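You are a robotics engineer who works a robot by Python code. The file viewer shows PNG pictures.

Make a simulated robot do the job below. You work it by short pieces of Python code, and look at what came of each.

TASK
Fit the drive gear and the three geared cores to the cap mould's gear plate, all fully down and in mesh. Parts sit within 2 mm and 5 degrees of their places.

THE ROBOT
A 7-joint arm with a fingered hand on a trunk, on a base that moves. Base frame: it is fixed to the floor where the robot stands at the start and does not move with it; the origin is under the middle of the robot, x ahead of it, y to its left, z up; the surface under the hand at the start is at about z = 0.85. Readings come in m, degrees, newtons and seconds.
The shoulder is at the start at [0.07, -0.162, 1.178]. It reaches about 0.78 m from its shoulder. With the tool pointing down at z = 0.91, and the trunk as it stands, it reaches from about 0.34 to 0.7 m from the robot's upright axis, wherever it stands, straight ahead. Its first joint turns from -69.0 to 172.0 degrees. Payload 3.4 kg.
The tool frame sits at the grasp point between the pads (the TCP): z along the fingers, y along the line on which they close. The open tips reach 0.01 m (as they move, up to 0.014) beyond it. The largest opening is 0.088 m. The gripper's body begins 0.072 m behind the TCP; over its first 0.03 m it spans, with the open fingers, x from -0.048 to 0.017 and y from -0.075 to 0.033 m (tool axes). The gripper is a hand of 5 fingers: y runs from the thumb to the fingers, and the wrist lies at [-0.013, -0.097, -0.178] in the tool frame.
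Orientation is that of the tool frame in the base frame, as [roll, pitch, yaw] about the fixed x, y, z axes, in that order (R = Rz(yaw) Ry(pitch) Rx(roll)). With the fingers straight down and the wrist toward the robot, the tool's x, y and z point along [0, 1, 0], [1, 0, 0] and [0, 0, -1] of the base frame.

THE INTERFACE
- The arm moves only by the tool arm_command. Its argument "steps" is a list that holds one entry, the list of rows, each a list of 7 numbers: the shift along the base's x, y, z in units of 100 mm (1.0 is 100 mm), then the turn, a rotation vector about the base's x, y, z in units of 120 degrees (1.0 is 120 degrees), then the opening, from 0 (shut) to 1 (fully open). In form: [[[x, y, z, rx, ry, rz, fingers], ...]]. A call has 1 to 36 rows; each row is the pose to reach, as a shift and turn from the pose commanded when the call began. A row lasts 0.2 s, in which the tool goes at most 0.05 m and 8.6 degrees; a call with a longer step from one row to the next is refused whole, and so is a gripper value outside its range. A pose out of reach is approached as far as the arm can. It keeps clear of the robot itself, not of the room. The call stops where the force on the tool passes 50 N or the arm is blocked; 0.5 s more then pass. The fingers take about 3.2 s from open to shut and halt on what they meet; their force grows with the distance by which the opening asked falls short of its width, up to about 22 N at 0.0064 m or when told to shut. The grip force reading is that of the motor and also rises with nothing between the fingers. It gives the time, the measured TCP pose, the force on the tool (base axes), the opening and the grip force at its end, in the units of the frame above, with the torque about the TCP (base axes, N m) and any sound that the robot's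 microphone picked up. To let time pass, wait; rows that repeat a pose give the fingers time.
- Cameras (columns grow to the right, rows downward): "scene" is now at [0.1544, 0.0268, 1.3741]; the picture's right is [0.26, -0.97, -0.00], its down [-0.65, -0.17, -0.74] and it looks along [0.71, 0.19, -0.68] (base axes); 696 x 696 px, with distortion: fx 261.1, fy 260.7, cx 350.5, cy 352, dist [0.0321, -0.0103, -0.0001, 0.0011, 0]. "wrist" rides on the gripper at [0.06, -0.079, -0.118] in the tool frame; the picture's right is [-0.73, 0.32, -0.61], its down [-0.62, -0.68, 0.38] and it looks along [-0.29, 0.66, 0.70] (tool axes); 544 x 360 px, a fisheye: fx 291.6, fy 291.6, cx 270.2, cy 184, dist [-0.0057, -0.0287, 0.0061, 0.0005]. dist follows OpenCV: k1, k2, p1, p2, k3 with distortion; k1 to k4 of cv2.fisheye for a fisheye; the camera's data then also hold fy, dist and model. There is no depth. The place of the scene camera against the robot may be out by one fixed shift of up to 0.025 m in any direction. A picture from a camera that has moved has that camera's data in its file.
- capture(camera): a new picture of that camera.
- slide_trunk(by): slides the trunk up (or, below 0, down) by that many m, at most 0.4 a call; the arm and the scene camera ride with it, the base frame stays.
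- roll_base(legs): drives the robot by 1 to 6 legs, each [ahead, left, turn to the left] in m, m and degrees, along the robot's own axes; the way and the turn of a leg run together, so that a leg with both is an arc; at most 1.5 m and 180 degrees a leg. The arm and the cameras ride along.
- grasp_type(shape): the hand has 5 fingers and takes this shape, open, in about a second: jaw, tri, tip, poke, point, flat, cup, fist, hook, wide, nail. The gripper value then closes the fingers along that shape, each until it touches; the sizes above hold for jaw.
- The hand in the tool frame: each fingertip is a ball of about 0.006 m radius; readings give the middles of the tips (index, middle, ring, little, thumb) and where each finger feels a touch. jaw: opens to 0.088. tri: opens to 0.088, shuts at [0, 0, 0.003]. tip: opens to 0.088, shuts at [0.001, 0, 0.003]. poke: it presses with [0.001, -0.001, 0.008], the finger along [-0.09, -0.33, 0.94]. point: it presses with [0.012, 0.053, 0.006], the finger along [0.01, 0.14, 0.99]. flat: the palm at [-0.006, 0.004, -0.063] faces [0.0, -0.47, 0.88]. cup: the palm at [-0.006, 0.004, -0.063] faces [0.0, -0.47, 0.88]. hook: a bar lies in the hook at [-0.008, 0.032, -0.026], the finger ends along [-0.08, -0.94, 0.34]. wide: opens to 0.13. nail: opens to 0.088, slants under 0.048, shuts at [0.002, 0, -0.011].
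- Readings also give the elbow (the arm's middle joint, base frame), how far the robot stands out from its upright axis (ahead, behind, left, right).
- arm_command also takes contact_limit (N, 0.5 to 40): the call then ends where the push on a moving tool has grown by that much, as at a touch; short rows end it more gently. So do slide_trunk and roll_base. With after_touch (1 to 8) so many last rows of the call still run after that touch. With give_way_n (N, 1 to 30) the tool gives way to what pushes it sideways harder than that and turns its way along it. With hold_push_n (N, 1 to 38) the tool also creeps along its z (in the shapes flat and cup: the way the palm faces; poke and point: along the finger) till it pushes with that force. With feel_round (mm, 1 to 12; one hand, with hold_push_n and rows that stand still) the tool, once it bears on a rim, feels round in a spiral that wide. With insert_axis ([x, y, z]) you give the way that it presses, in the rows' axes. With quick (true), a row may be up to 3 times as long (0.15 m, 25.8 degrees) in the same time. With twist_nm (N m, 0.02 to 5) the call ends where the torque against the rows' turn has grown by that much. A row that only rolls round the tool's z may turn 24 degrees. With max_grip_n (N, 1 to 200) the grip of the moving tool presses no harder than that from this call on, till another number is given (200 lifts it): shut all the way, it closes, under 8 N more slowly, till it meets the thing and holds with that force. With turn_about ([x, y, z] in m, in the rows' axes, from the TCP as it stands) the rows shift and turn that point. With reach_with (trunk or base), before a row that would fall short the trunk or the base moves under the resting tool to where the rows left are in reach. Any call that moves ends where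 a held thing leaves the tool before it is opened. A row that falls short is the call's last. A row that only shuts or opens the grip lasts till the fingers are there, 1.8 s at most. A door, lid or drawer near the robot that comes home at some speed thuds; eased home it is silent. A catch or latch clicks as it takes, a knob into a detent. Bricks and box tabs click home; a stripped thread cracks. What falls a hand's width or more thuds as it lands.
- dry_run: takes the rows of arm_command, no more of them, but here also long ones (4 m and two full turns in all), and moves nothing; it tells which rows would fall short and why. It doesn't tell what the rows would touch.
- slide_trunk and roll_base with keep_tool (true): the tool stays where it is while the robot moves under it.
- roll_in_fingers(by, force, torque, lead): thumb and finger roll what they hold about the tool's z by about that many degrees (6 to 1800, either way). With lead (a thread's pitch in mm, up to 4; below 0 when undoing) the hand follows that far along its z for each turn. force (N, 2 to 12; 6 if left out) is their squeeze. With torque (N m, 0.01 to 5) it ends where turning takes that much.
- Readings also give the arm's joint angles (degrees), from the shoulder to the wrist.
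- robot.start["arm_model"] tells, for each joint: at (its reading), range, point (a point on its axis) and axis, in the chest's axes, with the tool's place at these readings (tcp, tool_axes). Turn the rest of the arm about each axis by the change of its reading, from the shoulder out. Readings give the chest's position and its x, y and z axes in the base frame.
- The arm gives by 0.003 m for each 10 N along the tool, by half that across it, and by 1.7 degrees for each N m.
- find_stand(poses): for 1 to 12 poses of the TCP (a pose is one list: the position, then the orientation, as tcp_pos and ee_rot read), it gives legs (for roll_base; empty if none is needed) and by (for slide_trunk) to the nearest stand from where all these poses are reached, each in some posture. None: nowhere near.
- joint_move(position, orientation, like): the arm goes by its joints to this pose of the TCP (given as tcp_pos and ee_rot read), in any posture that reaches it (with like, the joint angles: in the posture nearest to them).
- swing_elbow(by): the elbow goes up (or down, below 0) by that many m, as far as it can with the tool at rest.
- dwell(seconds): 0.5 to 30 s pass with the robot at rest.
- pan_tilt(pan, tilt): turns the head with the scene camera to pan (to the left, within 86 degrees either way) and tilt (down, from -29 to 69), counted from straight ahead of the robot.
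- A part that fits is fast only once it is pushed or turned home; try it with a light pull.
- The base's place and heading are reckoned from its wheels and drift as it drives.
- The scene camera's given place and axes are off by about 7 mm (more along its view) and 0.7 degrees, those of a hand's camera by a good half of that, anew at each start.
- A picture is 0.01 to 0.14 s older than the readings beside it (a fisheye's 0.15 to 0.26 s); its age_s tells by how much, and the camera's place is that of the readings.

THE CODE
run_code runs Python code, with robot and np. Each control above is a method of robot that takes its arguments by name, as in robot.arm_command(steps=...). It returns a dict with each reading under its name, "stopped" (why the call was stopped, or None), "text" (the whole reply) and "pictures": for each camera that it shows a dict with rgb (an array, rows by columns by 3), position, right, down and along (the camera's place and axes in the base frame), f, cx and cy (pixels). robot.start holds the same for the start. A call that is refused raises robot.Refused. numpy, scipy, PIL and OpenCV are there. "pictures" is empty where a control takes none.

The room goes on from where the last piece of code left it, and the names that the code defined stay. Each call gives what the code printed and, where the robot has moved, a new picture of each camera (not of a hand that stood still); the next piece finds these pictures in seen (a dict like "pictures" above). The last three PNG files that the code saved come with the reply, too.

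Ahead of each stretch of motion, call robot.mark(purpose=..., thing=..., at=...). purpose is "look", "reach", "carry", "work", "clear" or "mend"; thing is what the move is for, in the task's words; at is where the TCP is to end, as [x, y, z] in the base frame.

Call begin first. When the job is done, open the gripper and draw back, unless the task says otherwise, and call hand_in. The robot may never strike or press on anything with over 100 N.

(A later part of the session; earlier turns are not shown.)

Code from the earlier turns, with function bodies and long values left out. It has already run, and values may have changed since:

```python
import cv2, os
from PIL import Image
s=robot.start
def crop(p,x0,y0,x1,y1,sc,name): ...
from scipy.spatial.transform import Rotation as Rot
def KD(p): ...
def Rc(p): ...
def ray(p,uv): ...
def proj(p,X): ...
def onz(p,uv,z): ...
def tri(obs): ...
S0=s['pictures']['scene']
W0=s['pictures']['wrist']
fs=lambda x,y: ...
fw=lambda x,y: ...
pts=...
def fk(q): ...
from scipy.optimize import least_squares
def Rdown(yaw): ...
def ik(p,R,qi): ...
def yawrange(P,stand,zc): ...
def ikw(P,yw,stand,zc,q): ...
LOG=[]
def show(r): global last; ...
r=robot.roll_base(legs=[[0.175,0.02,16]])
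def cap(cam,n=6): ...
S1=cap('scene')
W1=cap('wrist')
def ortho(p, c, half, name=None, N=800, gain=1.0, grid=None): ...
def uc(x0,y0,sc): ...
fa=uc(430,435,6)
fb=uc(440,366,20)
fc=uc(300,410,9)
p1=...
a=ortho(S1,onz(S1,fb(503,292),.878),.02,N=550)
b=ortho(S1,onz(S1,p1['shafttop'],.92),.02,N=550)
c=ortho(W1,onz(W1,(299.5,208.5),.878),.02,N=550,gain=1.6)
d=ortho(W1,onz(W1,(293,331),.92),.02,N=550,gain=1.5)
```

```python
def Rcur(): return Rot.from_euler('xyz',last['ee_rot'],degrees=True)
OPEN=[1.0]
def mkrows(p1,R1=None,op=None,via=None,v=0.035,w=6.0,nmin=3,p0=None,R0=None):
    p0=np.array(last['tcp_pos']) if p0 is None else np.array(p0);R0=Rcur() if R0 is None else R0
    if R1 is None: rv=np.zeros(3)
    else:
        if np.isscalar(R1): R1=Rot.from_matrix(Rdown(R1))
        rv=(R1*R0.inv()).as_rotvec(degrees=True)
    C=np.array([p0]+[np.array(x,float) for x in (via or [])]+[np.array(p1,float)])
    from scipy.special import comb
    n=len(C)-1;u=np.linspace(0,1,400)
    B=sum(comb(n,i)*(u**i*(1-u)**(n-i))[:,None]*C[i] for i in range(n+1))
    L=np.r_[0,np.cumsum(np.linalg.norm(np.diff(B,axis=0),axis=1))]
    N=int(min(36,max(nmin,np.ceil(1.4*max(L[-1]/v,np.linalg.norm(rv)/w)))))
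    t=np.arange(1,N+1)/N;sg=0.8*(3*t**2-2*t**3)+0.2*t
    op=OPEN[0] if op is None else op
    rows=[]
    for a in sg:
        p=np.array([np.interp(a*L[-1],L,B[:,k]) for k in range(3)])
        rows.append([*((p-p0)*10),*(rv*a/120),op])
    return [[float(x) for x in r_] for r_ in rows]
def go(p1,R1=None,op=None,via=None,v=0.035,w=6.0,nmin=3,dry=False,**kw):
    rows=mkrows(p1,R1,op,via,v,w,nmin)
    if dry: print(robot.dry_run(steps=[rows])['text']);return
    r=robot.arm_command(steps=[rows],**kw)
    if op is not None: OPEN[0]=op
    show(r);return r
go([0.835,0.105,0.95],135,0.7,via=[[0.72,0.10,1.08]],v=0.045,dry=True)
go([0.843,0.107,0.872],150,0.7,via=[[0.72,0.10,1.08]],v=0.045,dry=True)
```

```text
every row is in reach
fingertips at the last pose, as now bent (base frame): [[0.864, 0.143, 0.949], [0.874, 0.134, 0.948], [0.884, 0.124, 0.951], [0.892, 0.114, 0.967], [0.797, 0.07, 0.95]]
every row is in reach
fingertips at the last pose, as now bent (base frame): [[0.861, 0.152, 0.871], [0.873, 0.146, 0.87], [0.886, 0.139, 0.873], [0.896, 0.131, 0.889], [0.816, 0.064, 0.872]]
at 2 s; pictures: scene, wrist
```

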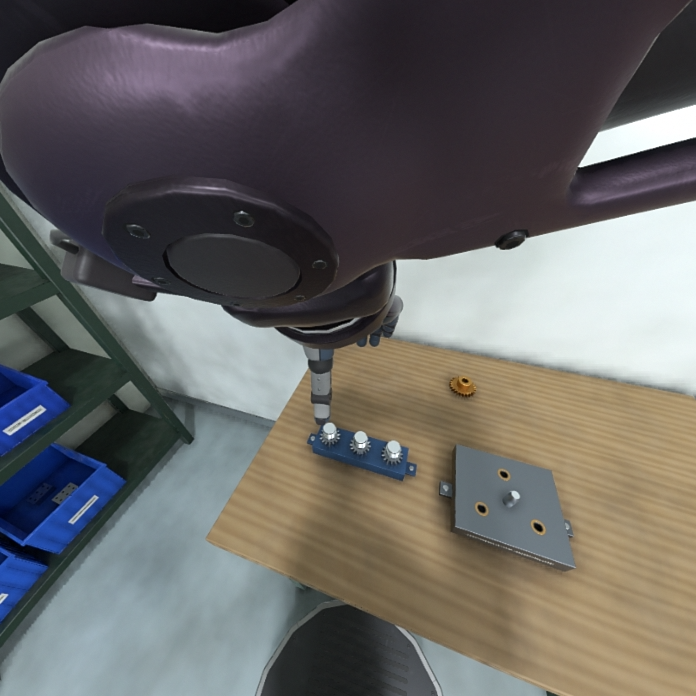

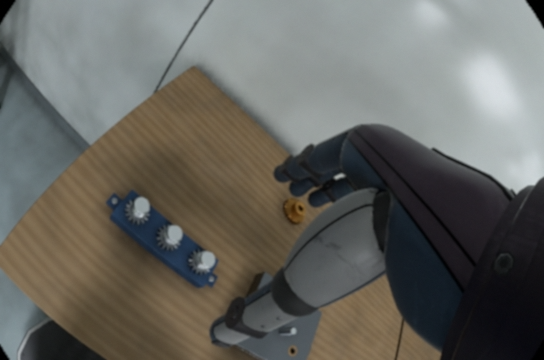

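```python
robot.mark(purpose="reach",thing="drive gear",at=[0.843,0.107,0.875])
show(robot.grasp_type(shape='tri'))
robot.mark(purpose="look",thing="gear plate's shaft, on the way to the drive gear",at=[0.645,0.0,0.985])
go([0.645,0.0,0.985],125,0.7,via=[[0.54,0.06,1.08]],v=0.045)
W2=cap('wrist');S2=cap('scene')
crop(W2,0,130,330,360,4,'a.png')
```

```text
clock: 2.8
tcp_pos: [0.4547, 0.2209, 1.2051]
ee_rot: [179.9, -0.1, 106.2]
force: [0.5, -0.2, 0.7]
moment: [0.02, 0.03, 0.0]
opening: 0.0863
gripper_force: 0.0
shape: tri
fingertips: [[0.0074, 0.0484, 0.0012], [-0.0065, 0.05, 0.0029], [-0.0203, -0.0057, -0.0412], [-0.0314, -0.0083, -0.047], [-0.0001, -0.0502, 0.0006]]
joint angles: [146.9, 8.6, -93.7, 116.5, 107.5, -80.8, 105.8]
robot x, y, heading: [0.1682, 0.0435, 16.2]
chest position: [0.1706, 0.0441, 1.1782]
clock: 6.6
tcp_pos: [0.6459, 0.0005, 0.9866]
ee_rot: [-179.8, 0.1, 125.0]
force: [0.8, 0.9, 0.1]
moment: [0.01, -0.01, 0.01]
opening: 0.0648
gripper_force: 0.2
shape: tri
fingertips: [[0.0067, 0.0357, 0.004], [-0.0069, 0.0364, 0.0025], [-0.0211, -0.0063, -0.0463], [-0.031, -0.0067, -0.0518], [0.0, -0.0379, 0.003]]
joint angles: [116.5, 63.5, -125.1, 130.9, 58.7, -51.2, 60.3]
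joints allow a turn about the tool's z of: [120.0, -130.0]
robot x, y, heading: [0.1682, 0.0435, 16.2]
chest position: [0.1713, 0.0433, 1.1797]
at 7 s; pictures: scene, wrist, a.png
```

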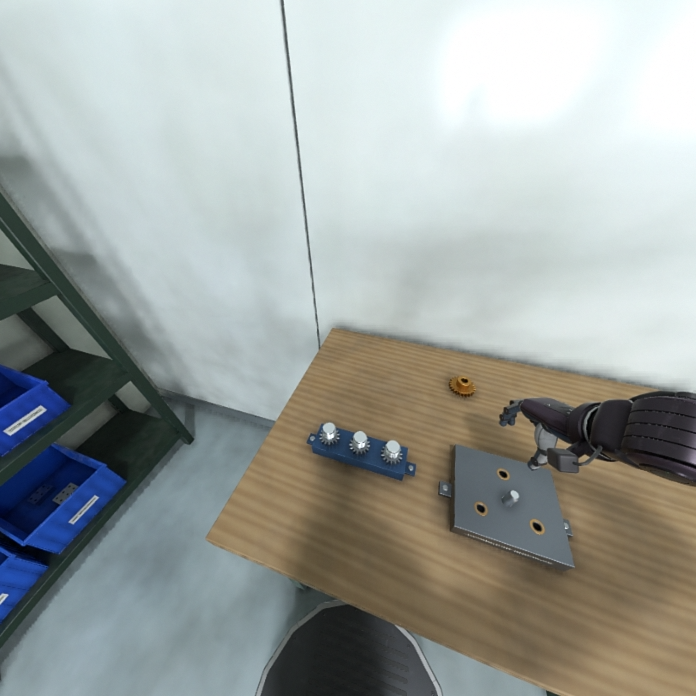

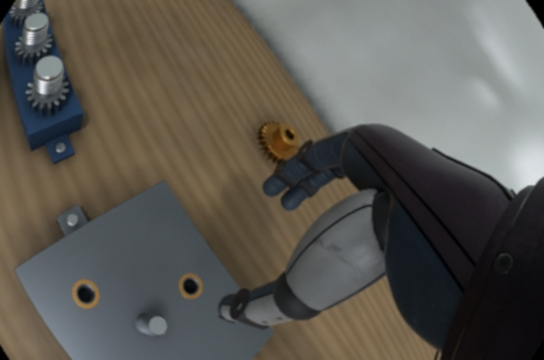

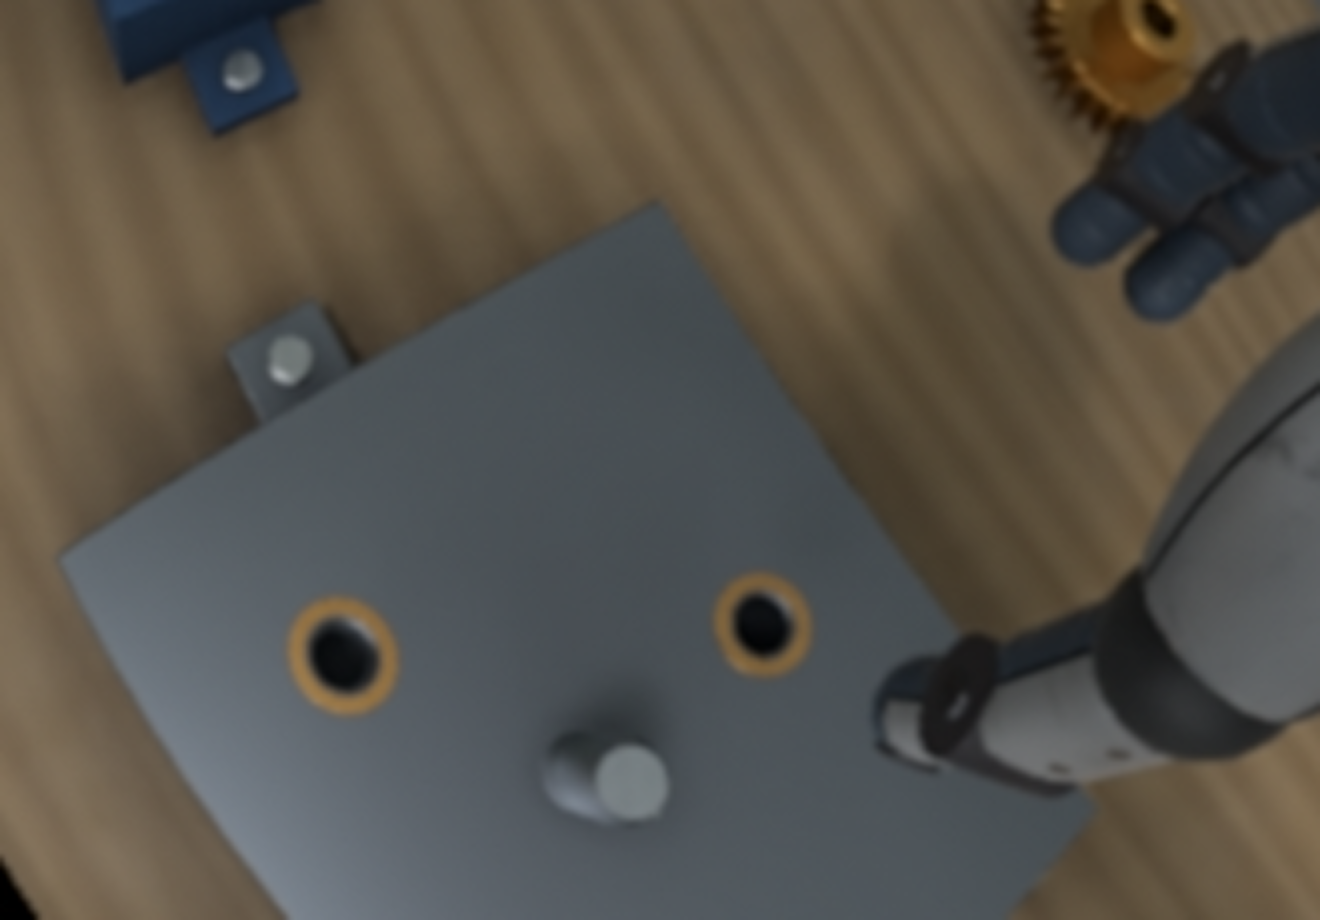

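```python
def crop2(p,x0,y0,x1,y1,sc,name=None,sharp=0.0,lo=None,hi=None,marks=None):
    im=p.get('f32',p['rgb'].astype(np.float32))
    if sharp: im=im+sharp*(im-cv2.GaussianBlur(im,(0,0),1.3))
    im=cv2.resize(im[y0:y1,x0:x1],None,fx=sc,fy=sc,interpolation=cv2.INTER_CUBIC)
    lo=np.percentile(im,0.2) if lo is None else lo;hi=np.percentile(im,99.8) if hi is None else hi
    im=np.ascontiguousarray(np.clip((im-lo)/(hi-lo)*255,0,255).astype(np.uint8))
    for uv,col in (marks or []):
        for u,v in np.reshape(uv,(-1,2)):
            cv2.circle(im,(int(round((u-x0+.5)*sc-.5)),int(round((v-y0+.5)*sc-.5))),1,col,-1)
    if name: Image.fromarray(im).save(name)
    return im
crop2(W2,125,300,180,350,18,'a.png',1.5);crop2(W2,250,112,310,170,16,'b.png',1.5);crop2(W2,0,0,100,130,8,'c.png',1.0);
```

```text
at 7 s; pictures: a.png, b.png, c.png
```

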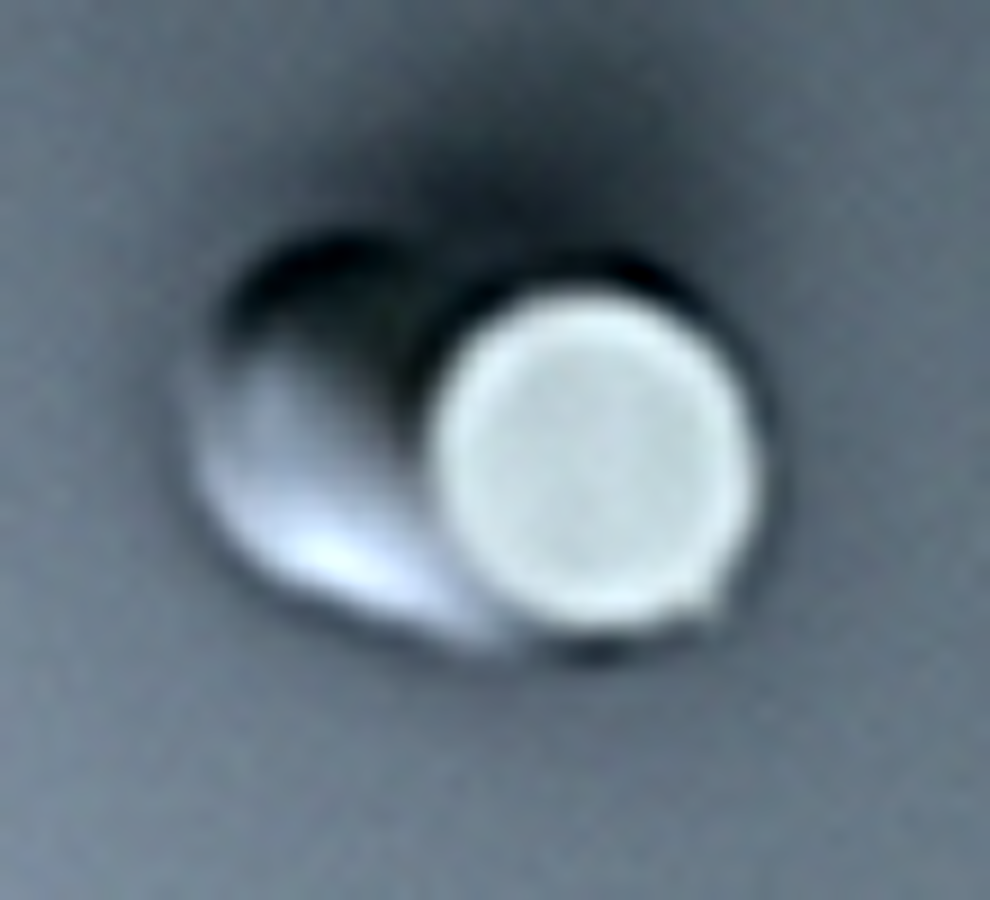

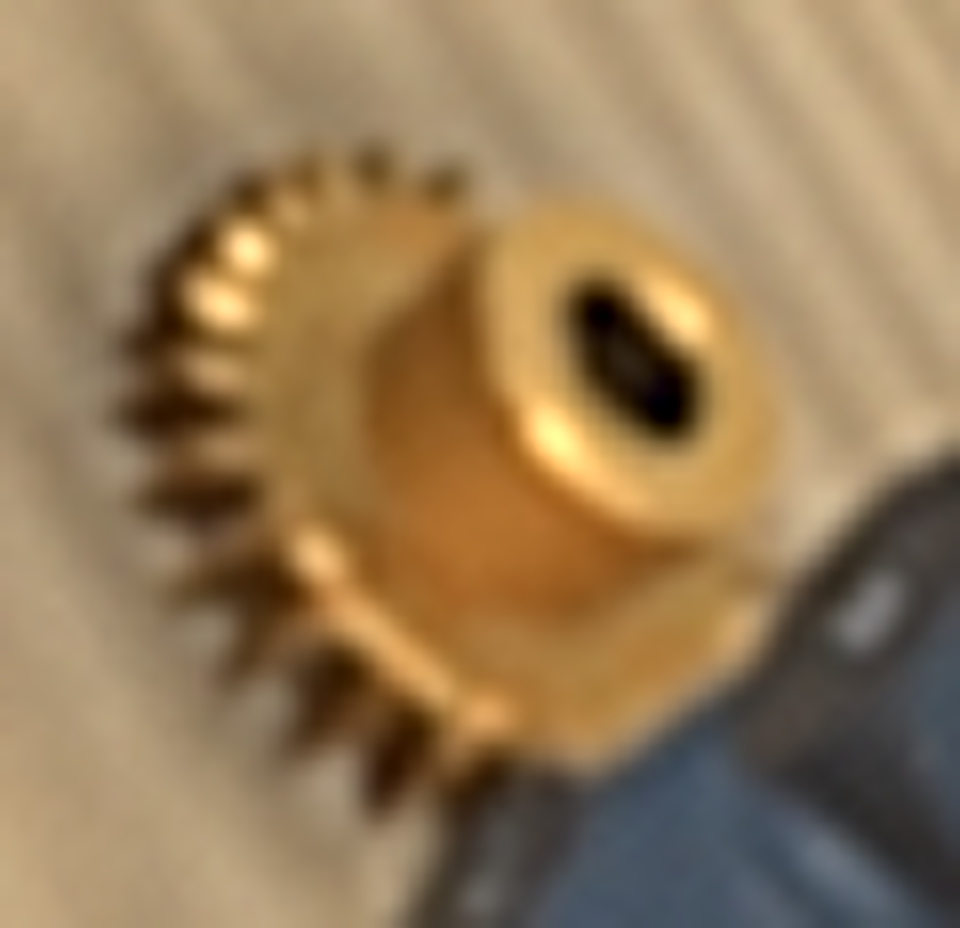

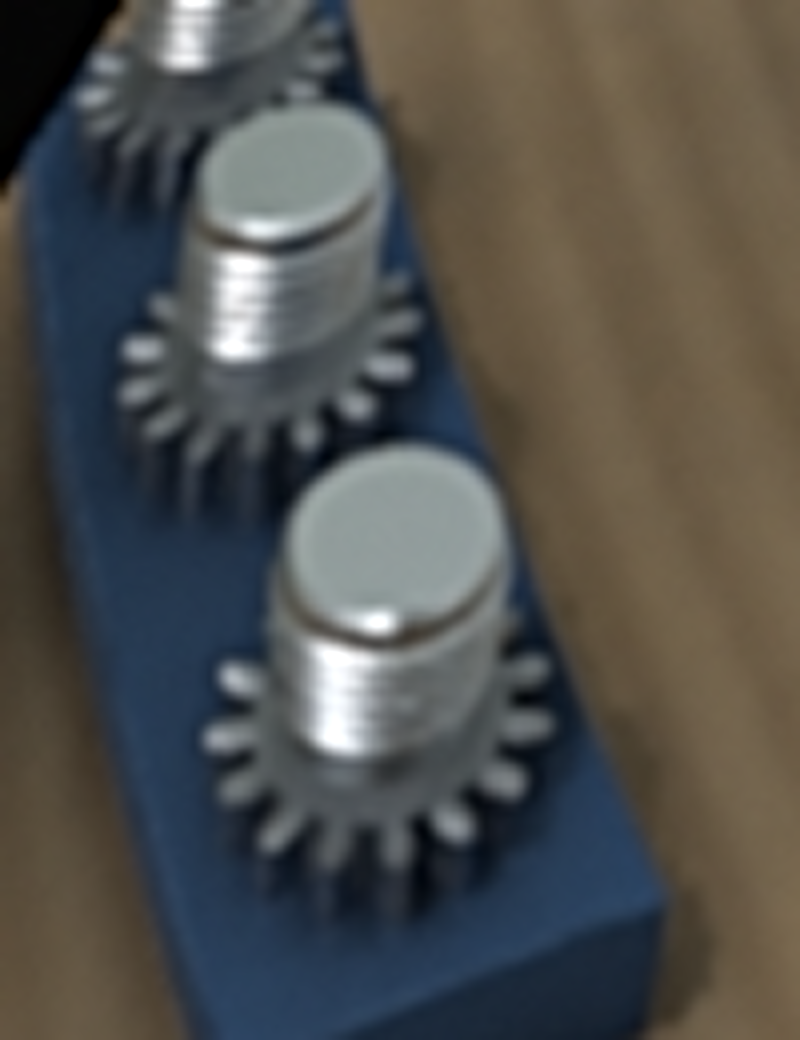

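```python
f2=uc(0,130,4);f1=uc(100,180,5);f2c=uc(0,0,8);f2g=uc(250,112,16)
O={'hfar':[(W0,fw(953,563)),(W2,f2(763,624))],
'hleft':[(W0,fw(833,669)),(W2,f2(343,656))],
'hright':[(W0,fw(1008,755)),(W1,f1(963,855))],
'shafttop':[(W0,fw(984,633)),(W1,f1(967,755)),(W2,uc(125,300,18)(595,458))],
'c1':[(W0,fw(218,148)),(W1,f1(210,122))],
'c2':[(W0,fw(373,236)),(W1,f1(377,263)),(W2,f2c(293,172))],
'c3':[(W0,fw(531,325)),(W1,f1(541,391)),(W2,f2c(397,540))],
'boltL':[(W0,fw(703,577)),(W2,f2(290,358))],
'rboltR':[(W0,fw(568,464)),(W1,f1(557,496)),(W2,f2(242,69))],
'pFL':[(W0,fw(806,407)),(W1,f1(826,460)),(W2,f2(658,201))],
'pNL':[(W0,fw(714,717)),(W2,f2(58,559))],
'gtop':[(W0,uc(228,85,20)(530,300)),(W1,f1(1004,141)),(W2,f2g(630,360))]}
for k,o in O.items(): print(k,*tri(o))
def tool2w(p,X): return p['tcp']+Rot.from_euler('xyz',p['rot'],degrees=True).apply(X)
print(proj(W2,tool2w(W2,W2['tips'][[0,1,4]])), f2(1088,232),f2(1160,288),f2(920,715))
for p in (W1,W2):
    R=Rot.from_euler('xyz',p['rot'],degrees=True).as_matrix()
    print(R.T@(p['position']-p['tcp']),(R.T@Rc(p)).T)
```

```text
hfar [ 0.6412 -0.0102  0.8856] [array([0.4, 0.9]), array([ 0.3, -2.6])]
hleft [0.5605 0.013  0.8847] [array([0.5, 1. ]), array([ 0.1, -3. ])]
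hright [ 0.5807 -0.0664  0.8859] [array([-0.4,  0.1]), array([ 0.5, -0. ])]
shafttop [ 0.5952 -0.0222  0.9164] [array([-0.2,  0.8]), array([0.6, 0.6]), array([ 0.7, -3.7])]
c1 [0.5355 0.3094 0.9205] [array([-0.2,  0. ]), array([0.3, 0.1])]
c2 [0.5502 0.2458 0.9196] [array([-0.3,  0.7]), array([-0.2,  0.6]), array([ 1.8, -1.7])]
c3 [0.5663 0.1831 0.9187] [array([-0.4,  0.8]), array([-0.1,  0.7]), array([ 2.2, -2.3])]
boltL [0.5711 0.0717 0.8632] [array([0.2, 0.7]), array([ 0.5, -1.6])]
rboltR [0.5754 0.1411 0.8571] [array([-0.4,  0.5]), array([0.3, 0.4]), array([ 1.1, -1.4])]
pFL [0.658  0.08   0.8807] [array([-0.6,  0.4]), array([0.3, 0.5]), array([ 1.5, -1.4])]
pNL [0.5118 0.0435 0.8834] [array([0.5, 0.9]), array([ 0.3, -2.6])]
gtop [0.8469 0.1073 0.8795] [array([-0.6,  0.6]), array([ 0.3, -0.1]), array([ 0.9, -0.6])]
[[273.0883 187.6369]
 [291.1226 199.7888]
 [234.4765 304.8886]] [271.625 187.625] [289.625 201.625] [229.625 308.375]
[ 0.0602 -0.0791 -0.1185] [[-0.7261  0.3238 -0.6066]
 [-0.6235 -0.6821  0.3822]
 [-0.29    0.6557  0.6971]]
[ 0.0595 -0.0776 -0.1163] [[-0.7256  0.3225 -0.6078]
 [-0.6243 -0.68    0.3845]
 [-0.2893  0.6585  0.6948]]
at 7 s; pictures: none, as the robot has not moved
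```

```python
for p in (S1,S2,last['pictures']['scene'],seen['scene']): print(p['position'],p['right'],p['along'])
for p in (W2,last['pictures']['wrist'],seen['wrist'],robot.capture(camera='wrist')['pictures']['wrist']): print(p['position'],p['right'],p['along'])
R=Rot.from_euler('xyz',s['ee_rot'],degrees=True).as_matrix()
print(R.T@(W0['position']-s['tcp_pos']),(R.T@Rc(W0)).T)
print(robot.capture(camera='wrist').keys())
d=robot.dry_run(steps=[[[0,0,0,0,0,0,0.7]]]);print(d.keys(),d['text'])
```

```text
Traceback (most recent call last):
  File "code14", line 2, in <module>
    for p in (S1,S2,last['pictures']['scene'],seen['scene']): print(p['position'],p['right'],p['along'])
                    ~~~~~~~~~~~~~~~~^^^^^^^^^
KeyError: 'scene'
at 7 s; pictures: none, as the robot has not moved
```

```python
for p in (S1,S2,seen['scene']): print(p['position'],p['right'],p['along'])
for p in (W2,seen['wrist'],robot.capture(camera='wrist')['pictures']['wrist']): print(p['position'],p['right'],p['along'])
R=Rot.from_euler('xyz',s['ee_rot'],degrees=True).as_matrix()
print(R.T@(W0['position']-s['tcp_pos']),(R.T@Rc(W0)).T)
print(robot.capture(camera='wrist').keys())
```

```text
[0.3118 0.114  1.3739] [ 0.5155 -0.8569 -0.0008] [ 0.6299  0.3796 -0.6776]
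[0.3116 0.112  1.3744] [ 0.5154 -0.8569 -0.0019] [ 0.6301  0.3805 -0.6769]
[0.3116 0.112  1.3744] [ 0.5154 -0.8569 -0.0019] [ 0.6301  0.3805 -0.6769]
[0.5484 0.0051 1.1031] [ 0.6816 -0.4074  0.608 ] [ 0.7041  0.1384 -0.6966]
[0.5484 0.0051 1.1031] [ 0.6816 -0.4074  0.608 ] [ 0.7041  0.1384 -0.6966]
[0.5484 0.0051 1.1031] [ 0.6816 -0.4074  0.608 ] [ 0.7041  0.1384 -0.6966]
[ 0.061  -0.0792 -0.1172] [[-0.7253  0.323  -0.608 ]
 [-0.6244 -0.6807  0.3832]
 [-0.2901  0.6575  0.6953]]
dict_keys(['stopped', 'text', 'taken', 'pictures'])
at 7 s; pictures: none, as the robot has not moved
```

```python
robot.mark(purpose="reach",thing="drive gear",at=[0.846,0.107,0.875])
go([0.845,0.107,0.915],125,0.62,via=[[0.82,0.095,0.985]],v=0.045)
W3=cap('wrist');S3=cap('scene')
crop2(W3,150,160,330,340,5,'a.png',1.0);
```

```text
clock: 9.0
tcp_pos: [0.8436, 0.1063, 0.9143]
ee_rot: [-180.0, -0.1, 125.1]
force: [-1.3, 0.8, -0.1]
moment: [0.05, 0.01, 0.01]
opening: 0.0565
gripper_force: 0.0
shape: tri
fingertips: [[0.0065, 0.0328, 0.0043], [-0.0068, 0.0331, 0.0044], [-0.0211, -0.0063, -0.0463], [-0.031, -0.0067, -0.0518], [0.0005, -0.0332, 0.0032]]
joint angles: [92.9, 27.9, -116.1, 64.5, 87.9, -33.9, 24.8]
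joints allow a turn about the tool's z of: [90.0, 0.0]
robot x, y, heading: [0.1682, 0.0435, 16.2]
chest position: [0.1714, 0.0435, 1.1781]
at 9 s; pictures: scene, wrist, a.png
```

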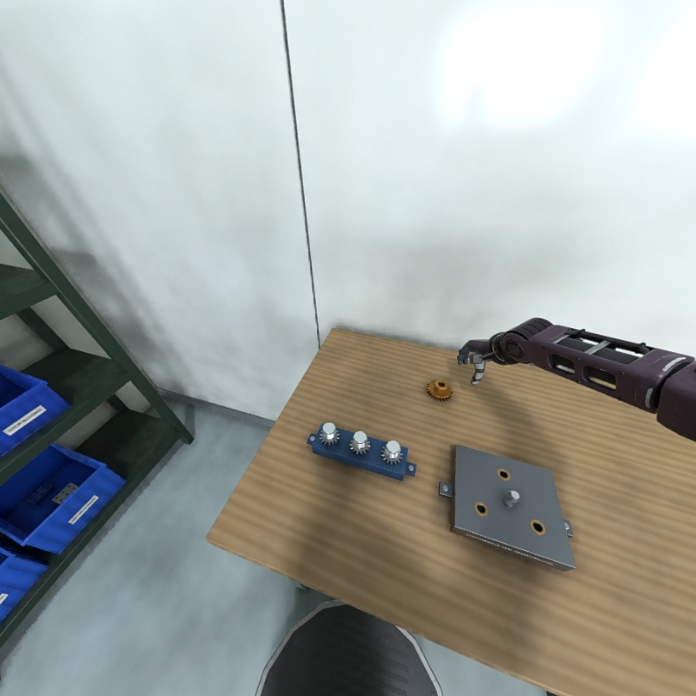

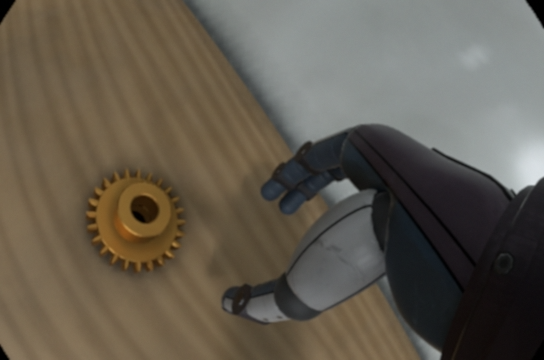

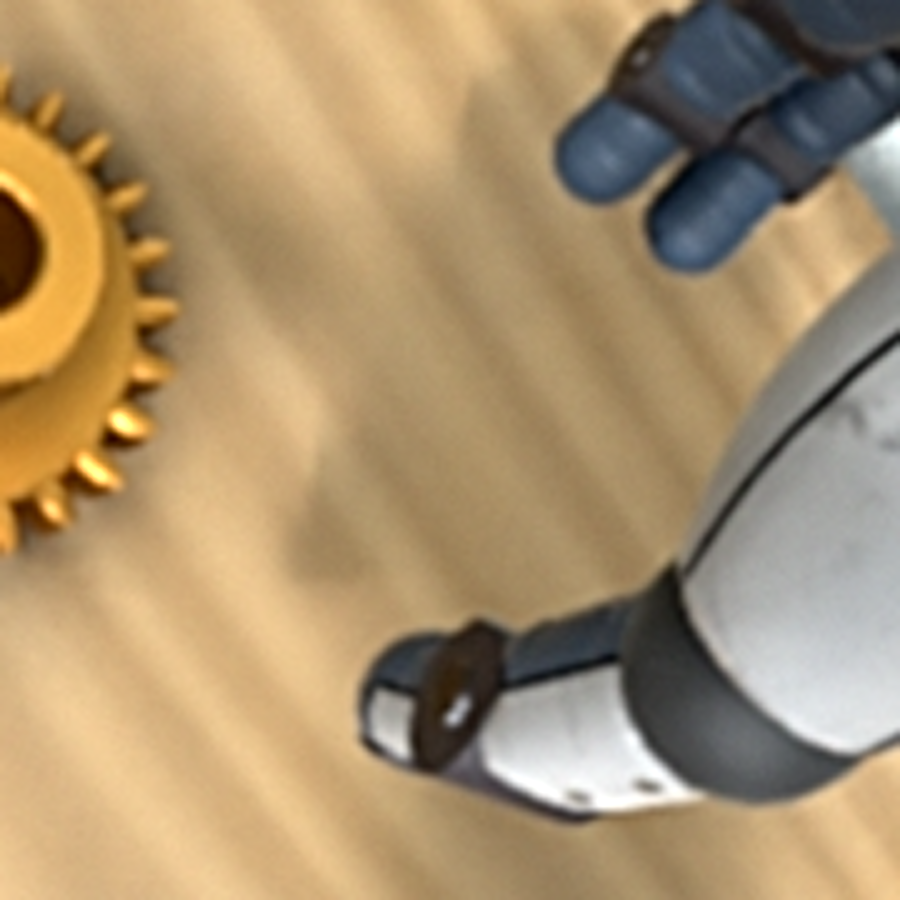

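```python
print(onz(W3,(145,209),.879))
crop2(W3,78,160,196,280,8,'a.png',1.0);
a=crop2(S2,410,335,510,415,6);b=crop2(S3,410,335,510,415,6);Image.fromarray(np.hstack([a,b])).save('b.png')
W3b=cap('wrist');print(np.abs(W3b['f32']-W3['f32'])[160:280,78:196].mean())
```

```text
[0.8017 0.1466 0.879 ]
0.4273305
at 9 s; pictures: a.png, b.png
```

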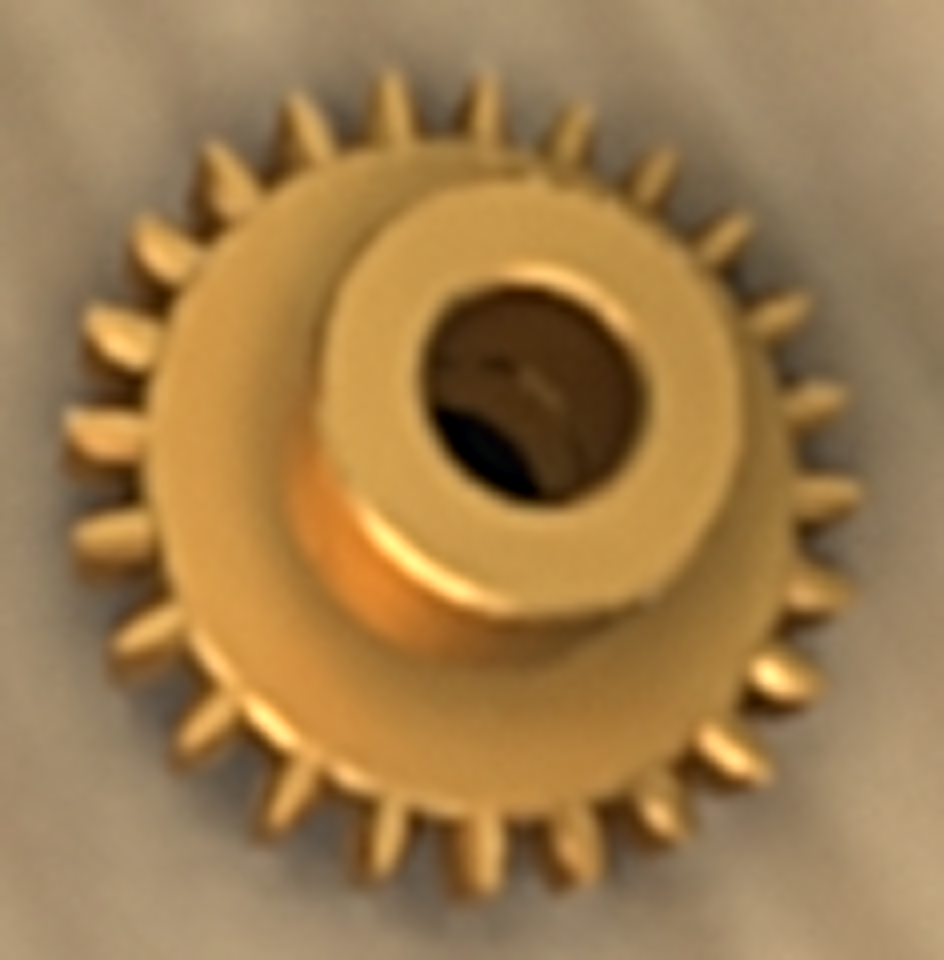

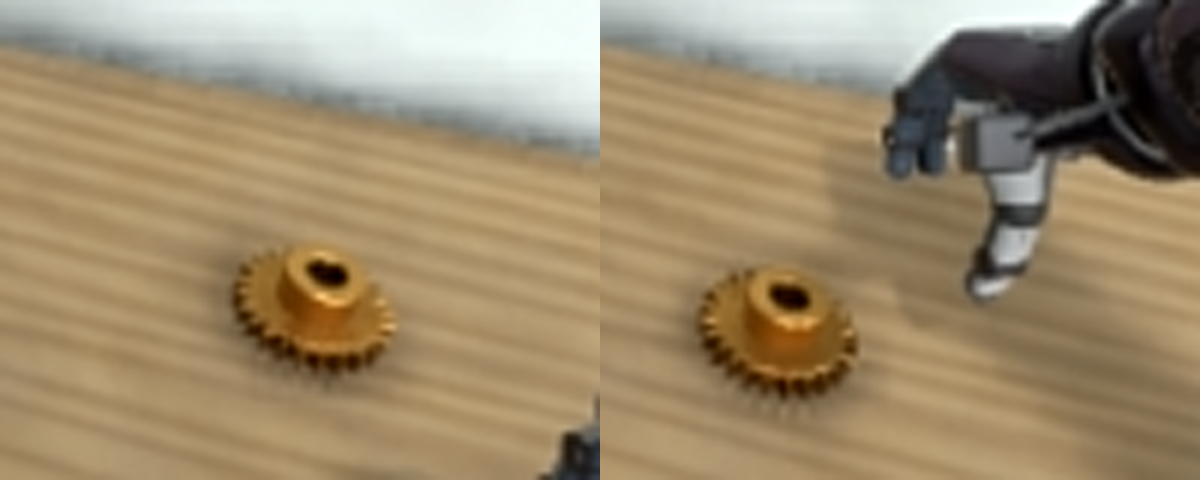

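```python
robot.mark(purpose="reach",thing="drive gear",at=[0.802,0.146,0.875])
go([0.801,0.146,0.900],125,0.62)
W4=cap('wrist');S4=cap('scene')
crop2(W4,150,160,330,340,5,'a.png',1.0);
```

```text
clock: 10.2
tcp_pos: [0.7999, 0.1453, 0.8991]
ee_rot: [-180.0, 0.0, 125.1]
force: [-0.4, -0.4, -0.1]
moment: [0.0, 0.02, 0.03]
opening: 0.0565
gripper_force: 0.0
shape: tri
fingertips: [[0.0065, 0.0328, 0.0043], [-0.0068, 0.0331, 0.0044], [-0.0211, -0.0063, -0.0463], [-0.031, -0.0067, -0.0518], [0.0005, -0.0332, 0.0032]]
joint angles: [95.3, 25.0, -121.5, 75.2, 73.2, -32.9, 47.8]
joints allow a turn about the tool's z of: [90.0, -10.0]
robot x, y, heading: [0.1682, 0.0435, 16.2]
chest position: [0.172, 0.0441, 1.178]
at 10 s; pictures: scene, wrist, a.png
```

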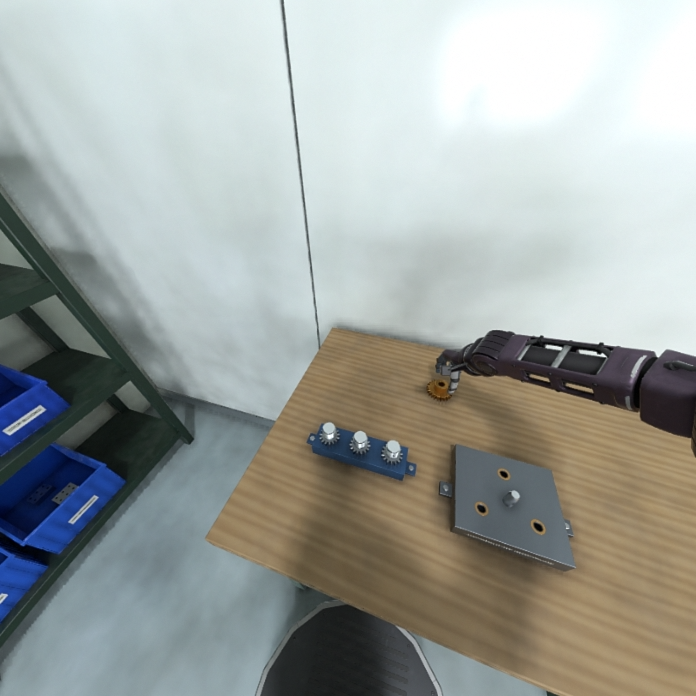

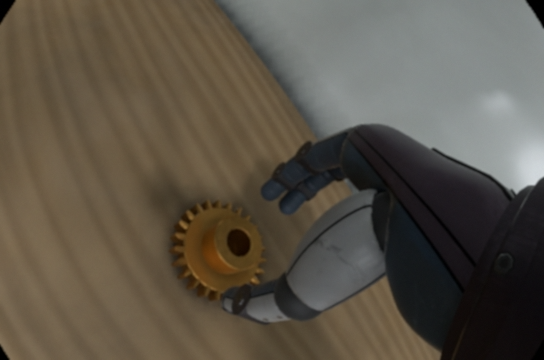

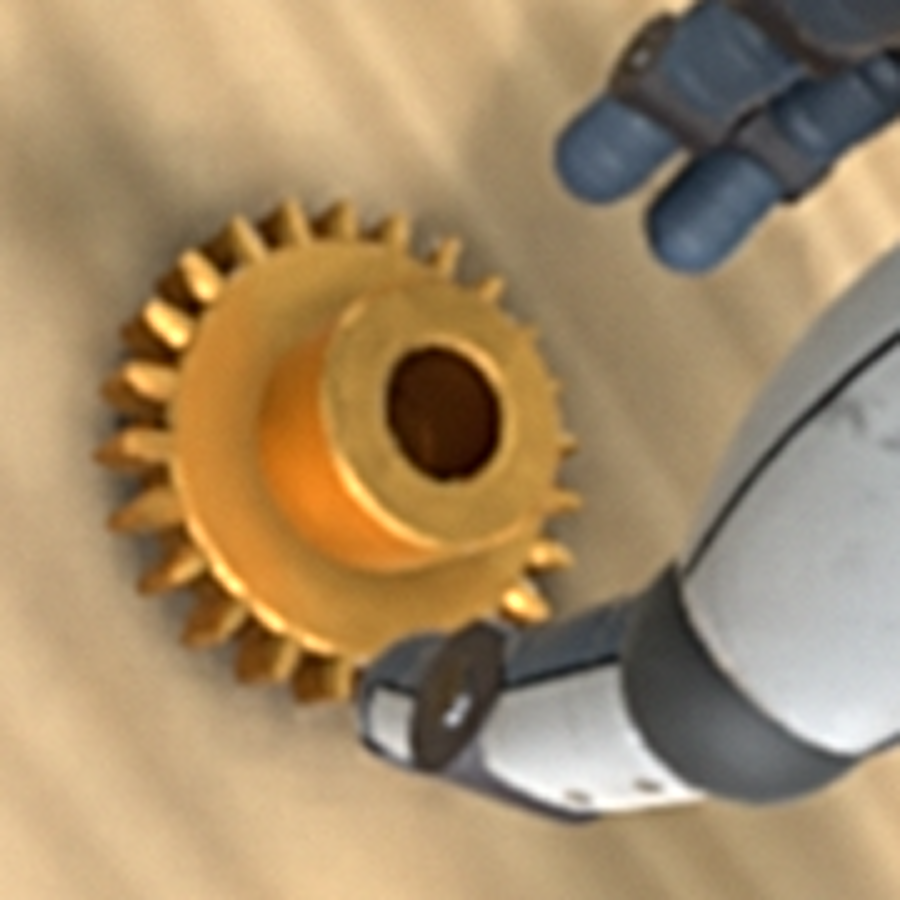

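```python
from scipy.ndimage import map_coordinates
def chan(p,w):
    return p.get('f32',p['rgb'].astype(np.float32))@np.array(w,np.float32)
def fitcircle(p,c0,r0,w=(1/3,1/3,1/3),sign=1,dr=0.002,ang=None,it=3,fixr=False):
    c=np.array(c0,float);r=r0;I=chan(p,w)
    A=np.radians(np.arange(0,360,7.5) if ang is None else np.array(ang,float))
    for _ in range(it):
        rs=np.linspace(r-dr,r+dr,61)
        X=np.stack([c[0]+np.cos(A)[:,None]*rs,c[1]+np.sin(A)[:,None]*rs,np.full((len(A),61),c[2])],-1)
        uv=proj(p,X.reshape(-1,3))
        V=map_coordinates(I,[uv[:,1],uv[:,0]],order=3,mode='nearest').reshape(len(A),61)
        G=np.gradient(V,axis=1)*sign;k=G.argmax(1);ok=(k>1)&(k<59)
        E=X[np.arange(len(A)),k][ok]
        if fixr:
            x=least_squares(lambda x:(np.hypot(E[:,0]-x[0],E[:,1]-x[1])-r0)*1000,[c[0],c[1]],loss='cauchy',f_scale=0.15,x_scale=1e-3);c[:2]=x.x
        else:
            x=least_squares(lambda x:(np.hypot(E[:,0]-x[0],E[:,1]-x[1])-x[2])*1000,[c[0],c[1],r],loss='cauchy',f_scale=0.15,x_scale=1e-3);c[:2]=x.x[:2];r=x.x[2]
    return dict(c=c,r=r,uv=proj(p,c),E=proj(p,E),rms=float(np.median(np.abs(x.fun))),n=len(E))
def pf(k,f): print(k,f['c'],round(f['r']*1000,2),f['uv'].round(2),round(f['rms'],3),f['n'])
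RB=(1,0,-1)
F={}
F['g2',3]=fitcircle(W3,onz(W3,(144.6,208.4),.879),.0075,(1,0,0),1)
F['g2',4]=fitcircle(W4,onz(W4,(238.3,242),.879),.0075,(1,0,0),1)
V={0:W0,1:W1,2:W2,3:W3,4:W4}
idx=lambda p:[k for k in V if V[k] is p][0]
for k in ('hfar','hleft','hright'):
    for p,uv in O[k]: F[k,idx(p)]=fitcircle(p,onz(p,uv,.882),.010,RB,-1,dr=.003)
for p,uv in O['shafttop']: F['shafttop',idx(p)]=fitcircle(p,onz(p,uv,.916),.006,sign=-1,dr=.0025)
for k in ('c1','c2','c3'):
    for p,uv in O[k]: F[k,idx(p)]=fitcircle(p,onz(p,uv,.92),.0125,(0,0,1),sign=-1,dr=.0025)
for k,f in F.items(): pf(k,f)
print(tri([(W3,F['g2',3]['uv']),(W4,F['g2',4]['uv'])]))
for p in (W3,W4):
    R=Rot.from_euler('xyz',p['rot'],degrees=True).as_matrix()
    print(R.T@(p['position']-p['tcp']))
ims=[]
for (k,i),f in F.items():
    u,v=f['uv'].round().astype(int);h=20 if i>=2 else 10
    ims.append(crop2(V[i],u-h,v-h,u+h,v+h,100//h,marks=[(f['E'],(255,0,0)),(f['uv'],(0,255,0))]))
while len(ims)%5: ims.append(ims[0]*0)
Image.fromarray(np.vstack([np.hstack(ims[i:i+5]) for i in range(0,len(ims),5)])).save('a.png')
```

```text
('g2', 3) [0.8014 0.1469 0.879 ] 8.11 [144.25 208.7 ] 0.138 48
('g2', 4) [0.7978 0.1509 0.879 ] 7.91 [238.37 242.08] 0.067 48
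('hfar', 0) [ 0.6458 -0.0099  0.882 ] 11.79 [260.22 182.25] 0.226 48
('hfar', 2) [ 0.6416 -0.0123  0.882 ] 10.56 [190.41 285.67] 0.098 48
('hleft', 0) [0.564  0.0136 0.882 ] 11.56 [236.49 203.37] 0.2 48
('hleft', 2) [0.5597 0.0112 0.882 ] 10.44 [ 85.26 293.47] 0.016 48
('hright', 0) [ 0.5842 -0.0688  0.882 ] 12.04 [271.02 220.63] 0.465 48
('hright', 1) [ 0.5824 -0.0684  0.882 ] 11.71 [292.33 350.41] 0.201 48
('shafttop', 0) [ 0.5977 -0.0222  0.916 ] 6.51 [266.52 196.16] 0.3 45
('shafttop', 1) [ 0.5955 -0.021   0.916 ] 6.46 [293.1  330.67] 0.157 48
('shafttop', 2) [ 0.5937 -0.0243  0.916 ] 6.11 [157.62 325.13] 0.064 46
('c1', 0) [0.5368 0.3093 0.92  ] 12.34 [113.44  99.02] 0.304 48
('c1', 1) [0.5347 0.3091 0.92  ] 12.48 [141.5  204.58] 0.177 44
('c2', 0) [0.5525 0.246  0.92  ] 11.9 [144.65 116.62] 0.215 43
('c2', 1) [0.5503 0.246  0.92  ] 12.1 [174.85 232.59] 0.24 45
('c2', 2) [0.5479 0.2437 0.92  ] 12.82 [35.71 20.59] 0.251 47
('c3', 0) [0.5681 0.1828 0.92  ] 12.21 [176.37 134.53] 0.248 41
('c3', 1) [0.5658 0.1826 0.92  ] 12.2 [208.03 258.72] 0.246 43
('c3', 2) [0.5636 0.1804 0.92  ] 12.68 [48.58 66.37] 0.179 47
(array([0.8065, 0.1505, 0.866 ]), [array([ 0.3, -0.8]), array([-0.2,  0.8])])
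[ 0.0592 -0.0782 -0.1163]
[ 0.0605 -0.0774 -0.1168]
at 10 s; pictures: a.png
```

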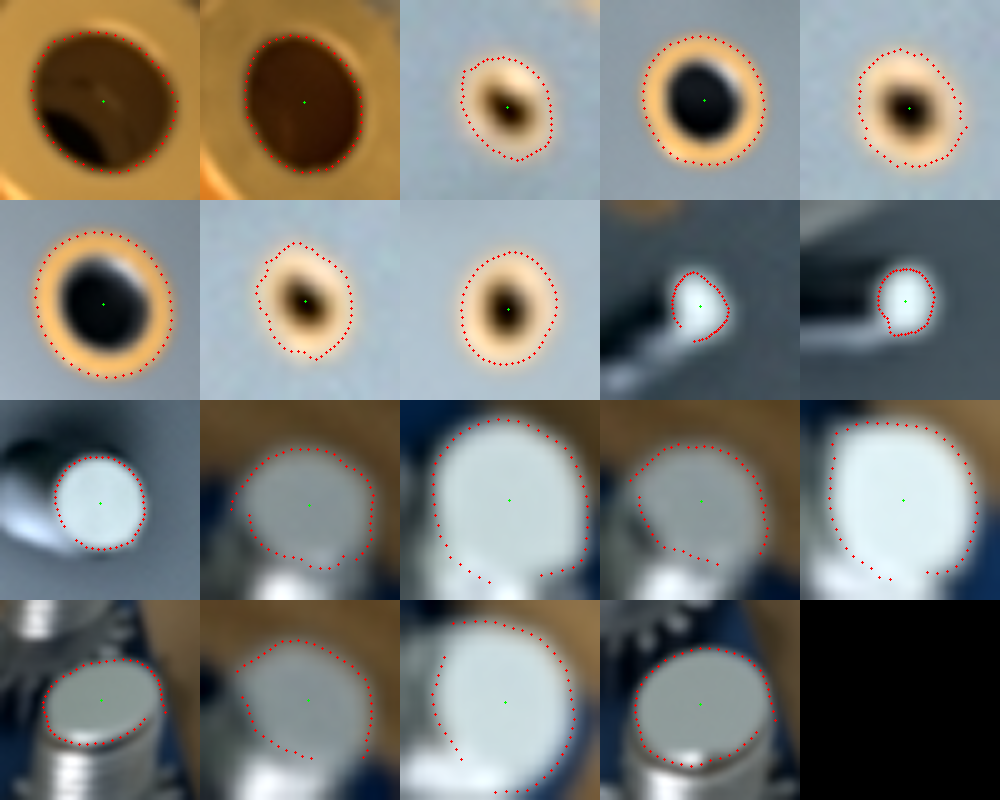

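```python
W4b=cap('wrist')
print(W3['age_s'],W4['age_s'],W4b['age_s'],seen['wrist']['age_s'],W3['position'],W4['position'],W4b['position'])
pf('b',fitcircle(W4b,onz(W4,(238.3,242),.879),.0075,(1,0,0),1))
print(Rc(W3).T,Rc(W4).T)
for S in (S3,S4): pf('s',fitcircle(S,onz(S,(441.3,384),.868),.0075,(1,0,0),1,dr=.004))
pf('s',fitcircle(S2,onz(S2,(464,380),.868),.0075,(1,0,0),1,dr=.004))
a=crop2(S3,420,370,465,410,12);b=crop2(S4,420,370,465,410,12);Image.fromarray(np.hstack([a,b])).save('b.png')
a=ortho(W3,[0.803,0.149,0.858],.045,N=600,gain=1.5,grid=.01);b=ortho(W4,[0.803,0.149,0.858],.045,N=600,gain=1.5,grid=.01);Image.fromarray(np.hstack([a,b])).save('a.png')
```

```text
0.193 0.163 0.163 0.163 [0.7457 0.1096 1.0307] [0.7018 0.1503 1.0159] [0.7018 0.1503 1.0159]
b [0.7978 0.1508 0.879 ] 7.92 [238.39 242.09] 0.066 48
[[ 0.6815 -0.4076  0.6078]
 [-0.1971 -0.902  -0.384 ]
 [ 0.7048  0.1419 -0.6951]] [[ 0.6806 -0.4092  0.6077]
 [-0.1989 -0.9015 -0.3843]
 [ 0.7051  0.1407 -0.695 ]]
s [0.7972 0.1405 0.868 ] 7.9 [441.07 384.04] 0.212 48
s [0.7976 0.1404 0.868 ] 7.69 [441.2  383.74] 0.22 48
s [0.8409 0.0941 0.868 ] 7.98 [464.11 380.05] 0.14 47
at 10 s; pictures: b.png, a.png
```

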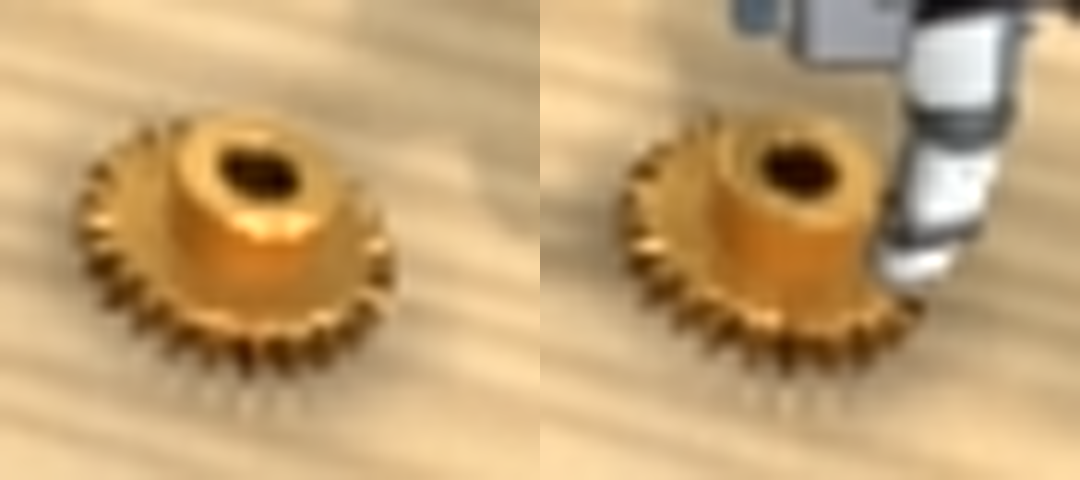

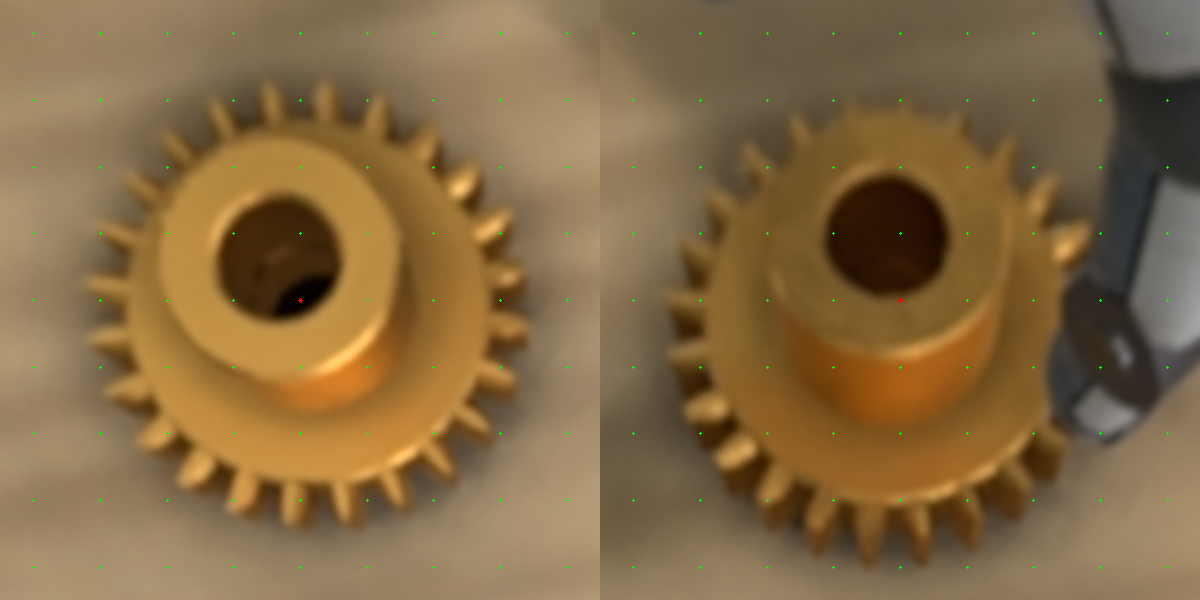

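```python
show(robot.dwell(seconds=0.5))
W5=cap('wrist');print(W5['age_s'],W5['position'])
F['g2',5]=fitcircle(W5,onz(W4,(238.3,242),.879),.0075,(1,0,0),1,dr=.004,it=5);pf('5',F['g2',5])
print(tri([(W3,F['g2',3]['uv']),(W5,F['g2',5]['uv'])]))
```

```text
clock: 10.7
tcp_pos: [0.7997, 0.145, 0.8994]
ee_rot: [-180.0, -0.1, 125.1]
force: [-0.2, 0.0, 0.4]
mean force: [-0.28, 0.03, -0.2]
moment: [0.0, 0.02, -0.03]
opening: 0.0565
gripper_force: 0.1
shape: tri
fingertips: [[0.0065, 0.0328, 0.0043], [-0.0068, 0.0331, 0.0044], [-0.0211, -0.0063, -0.0463], [-0.031, -0.0067, -0.0518], [0.0005, -0.0332, 0.0032]]
joint angles: [95.4, 25.1, -121.5, 75.3, 73.3, -32.9, 47.7]
robot x, y, heading: [0.1682, 0.0435, 16.2]
chest position: [0.1719, 0.0441, 1.178]
0.175 [0.7016 0.15   1.0163]
5 [0.7986 0.1507 0.879 ] 8.01 [239.48 241.56] 0.11 48
(array([0.8059, 0.1502, 0.8679]), [array([ 0.4, -1.1]), array([-0.3,  1. ])])
at 11 s; pictures: scene, wrist
```

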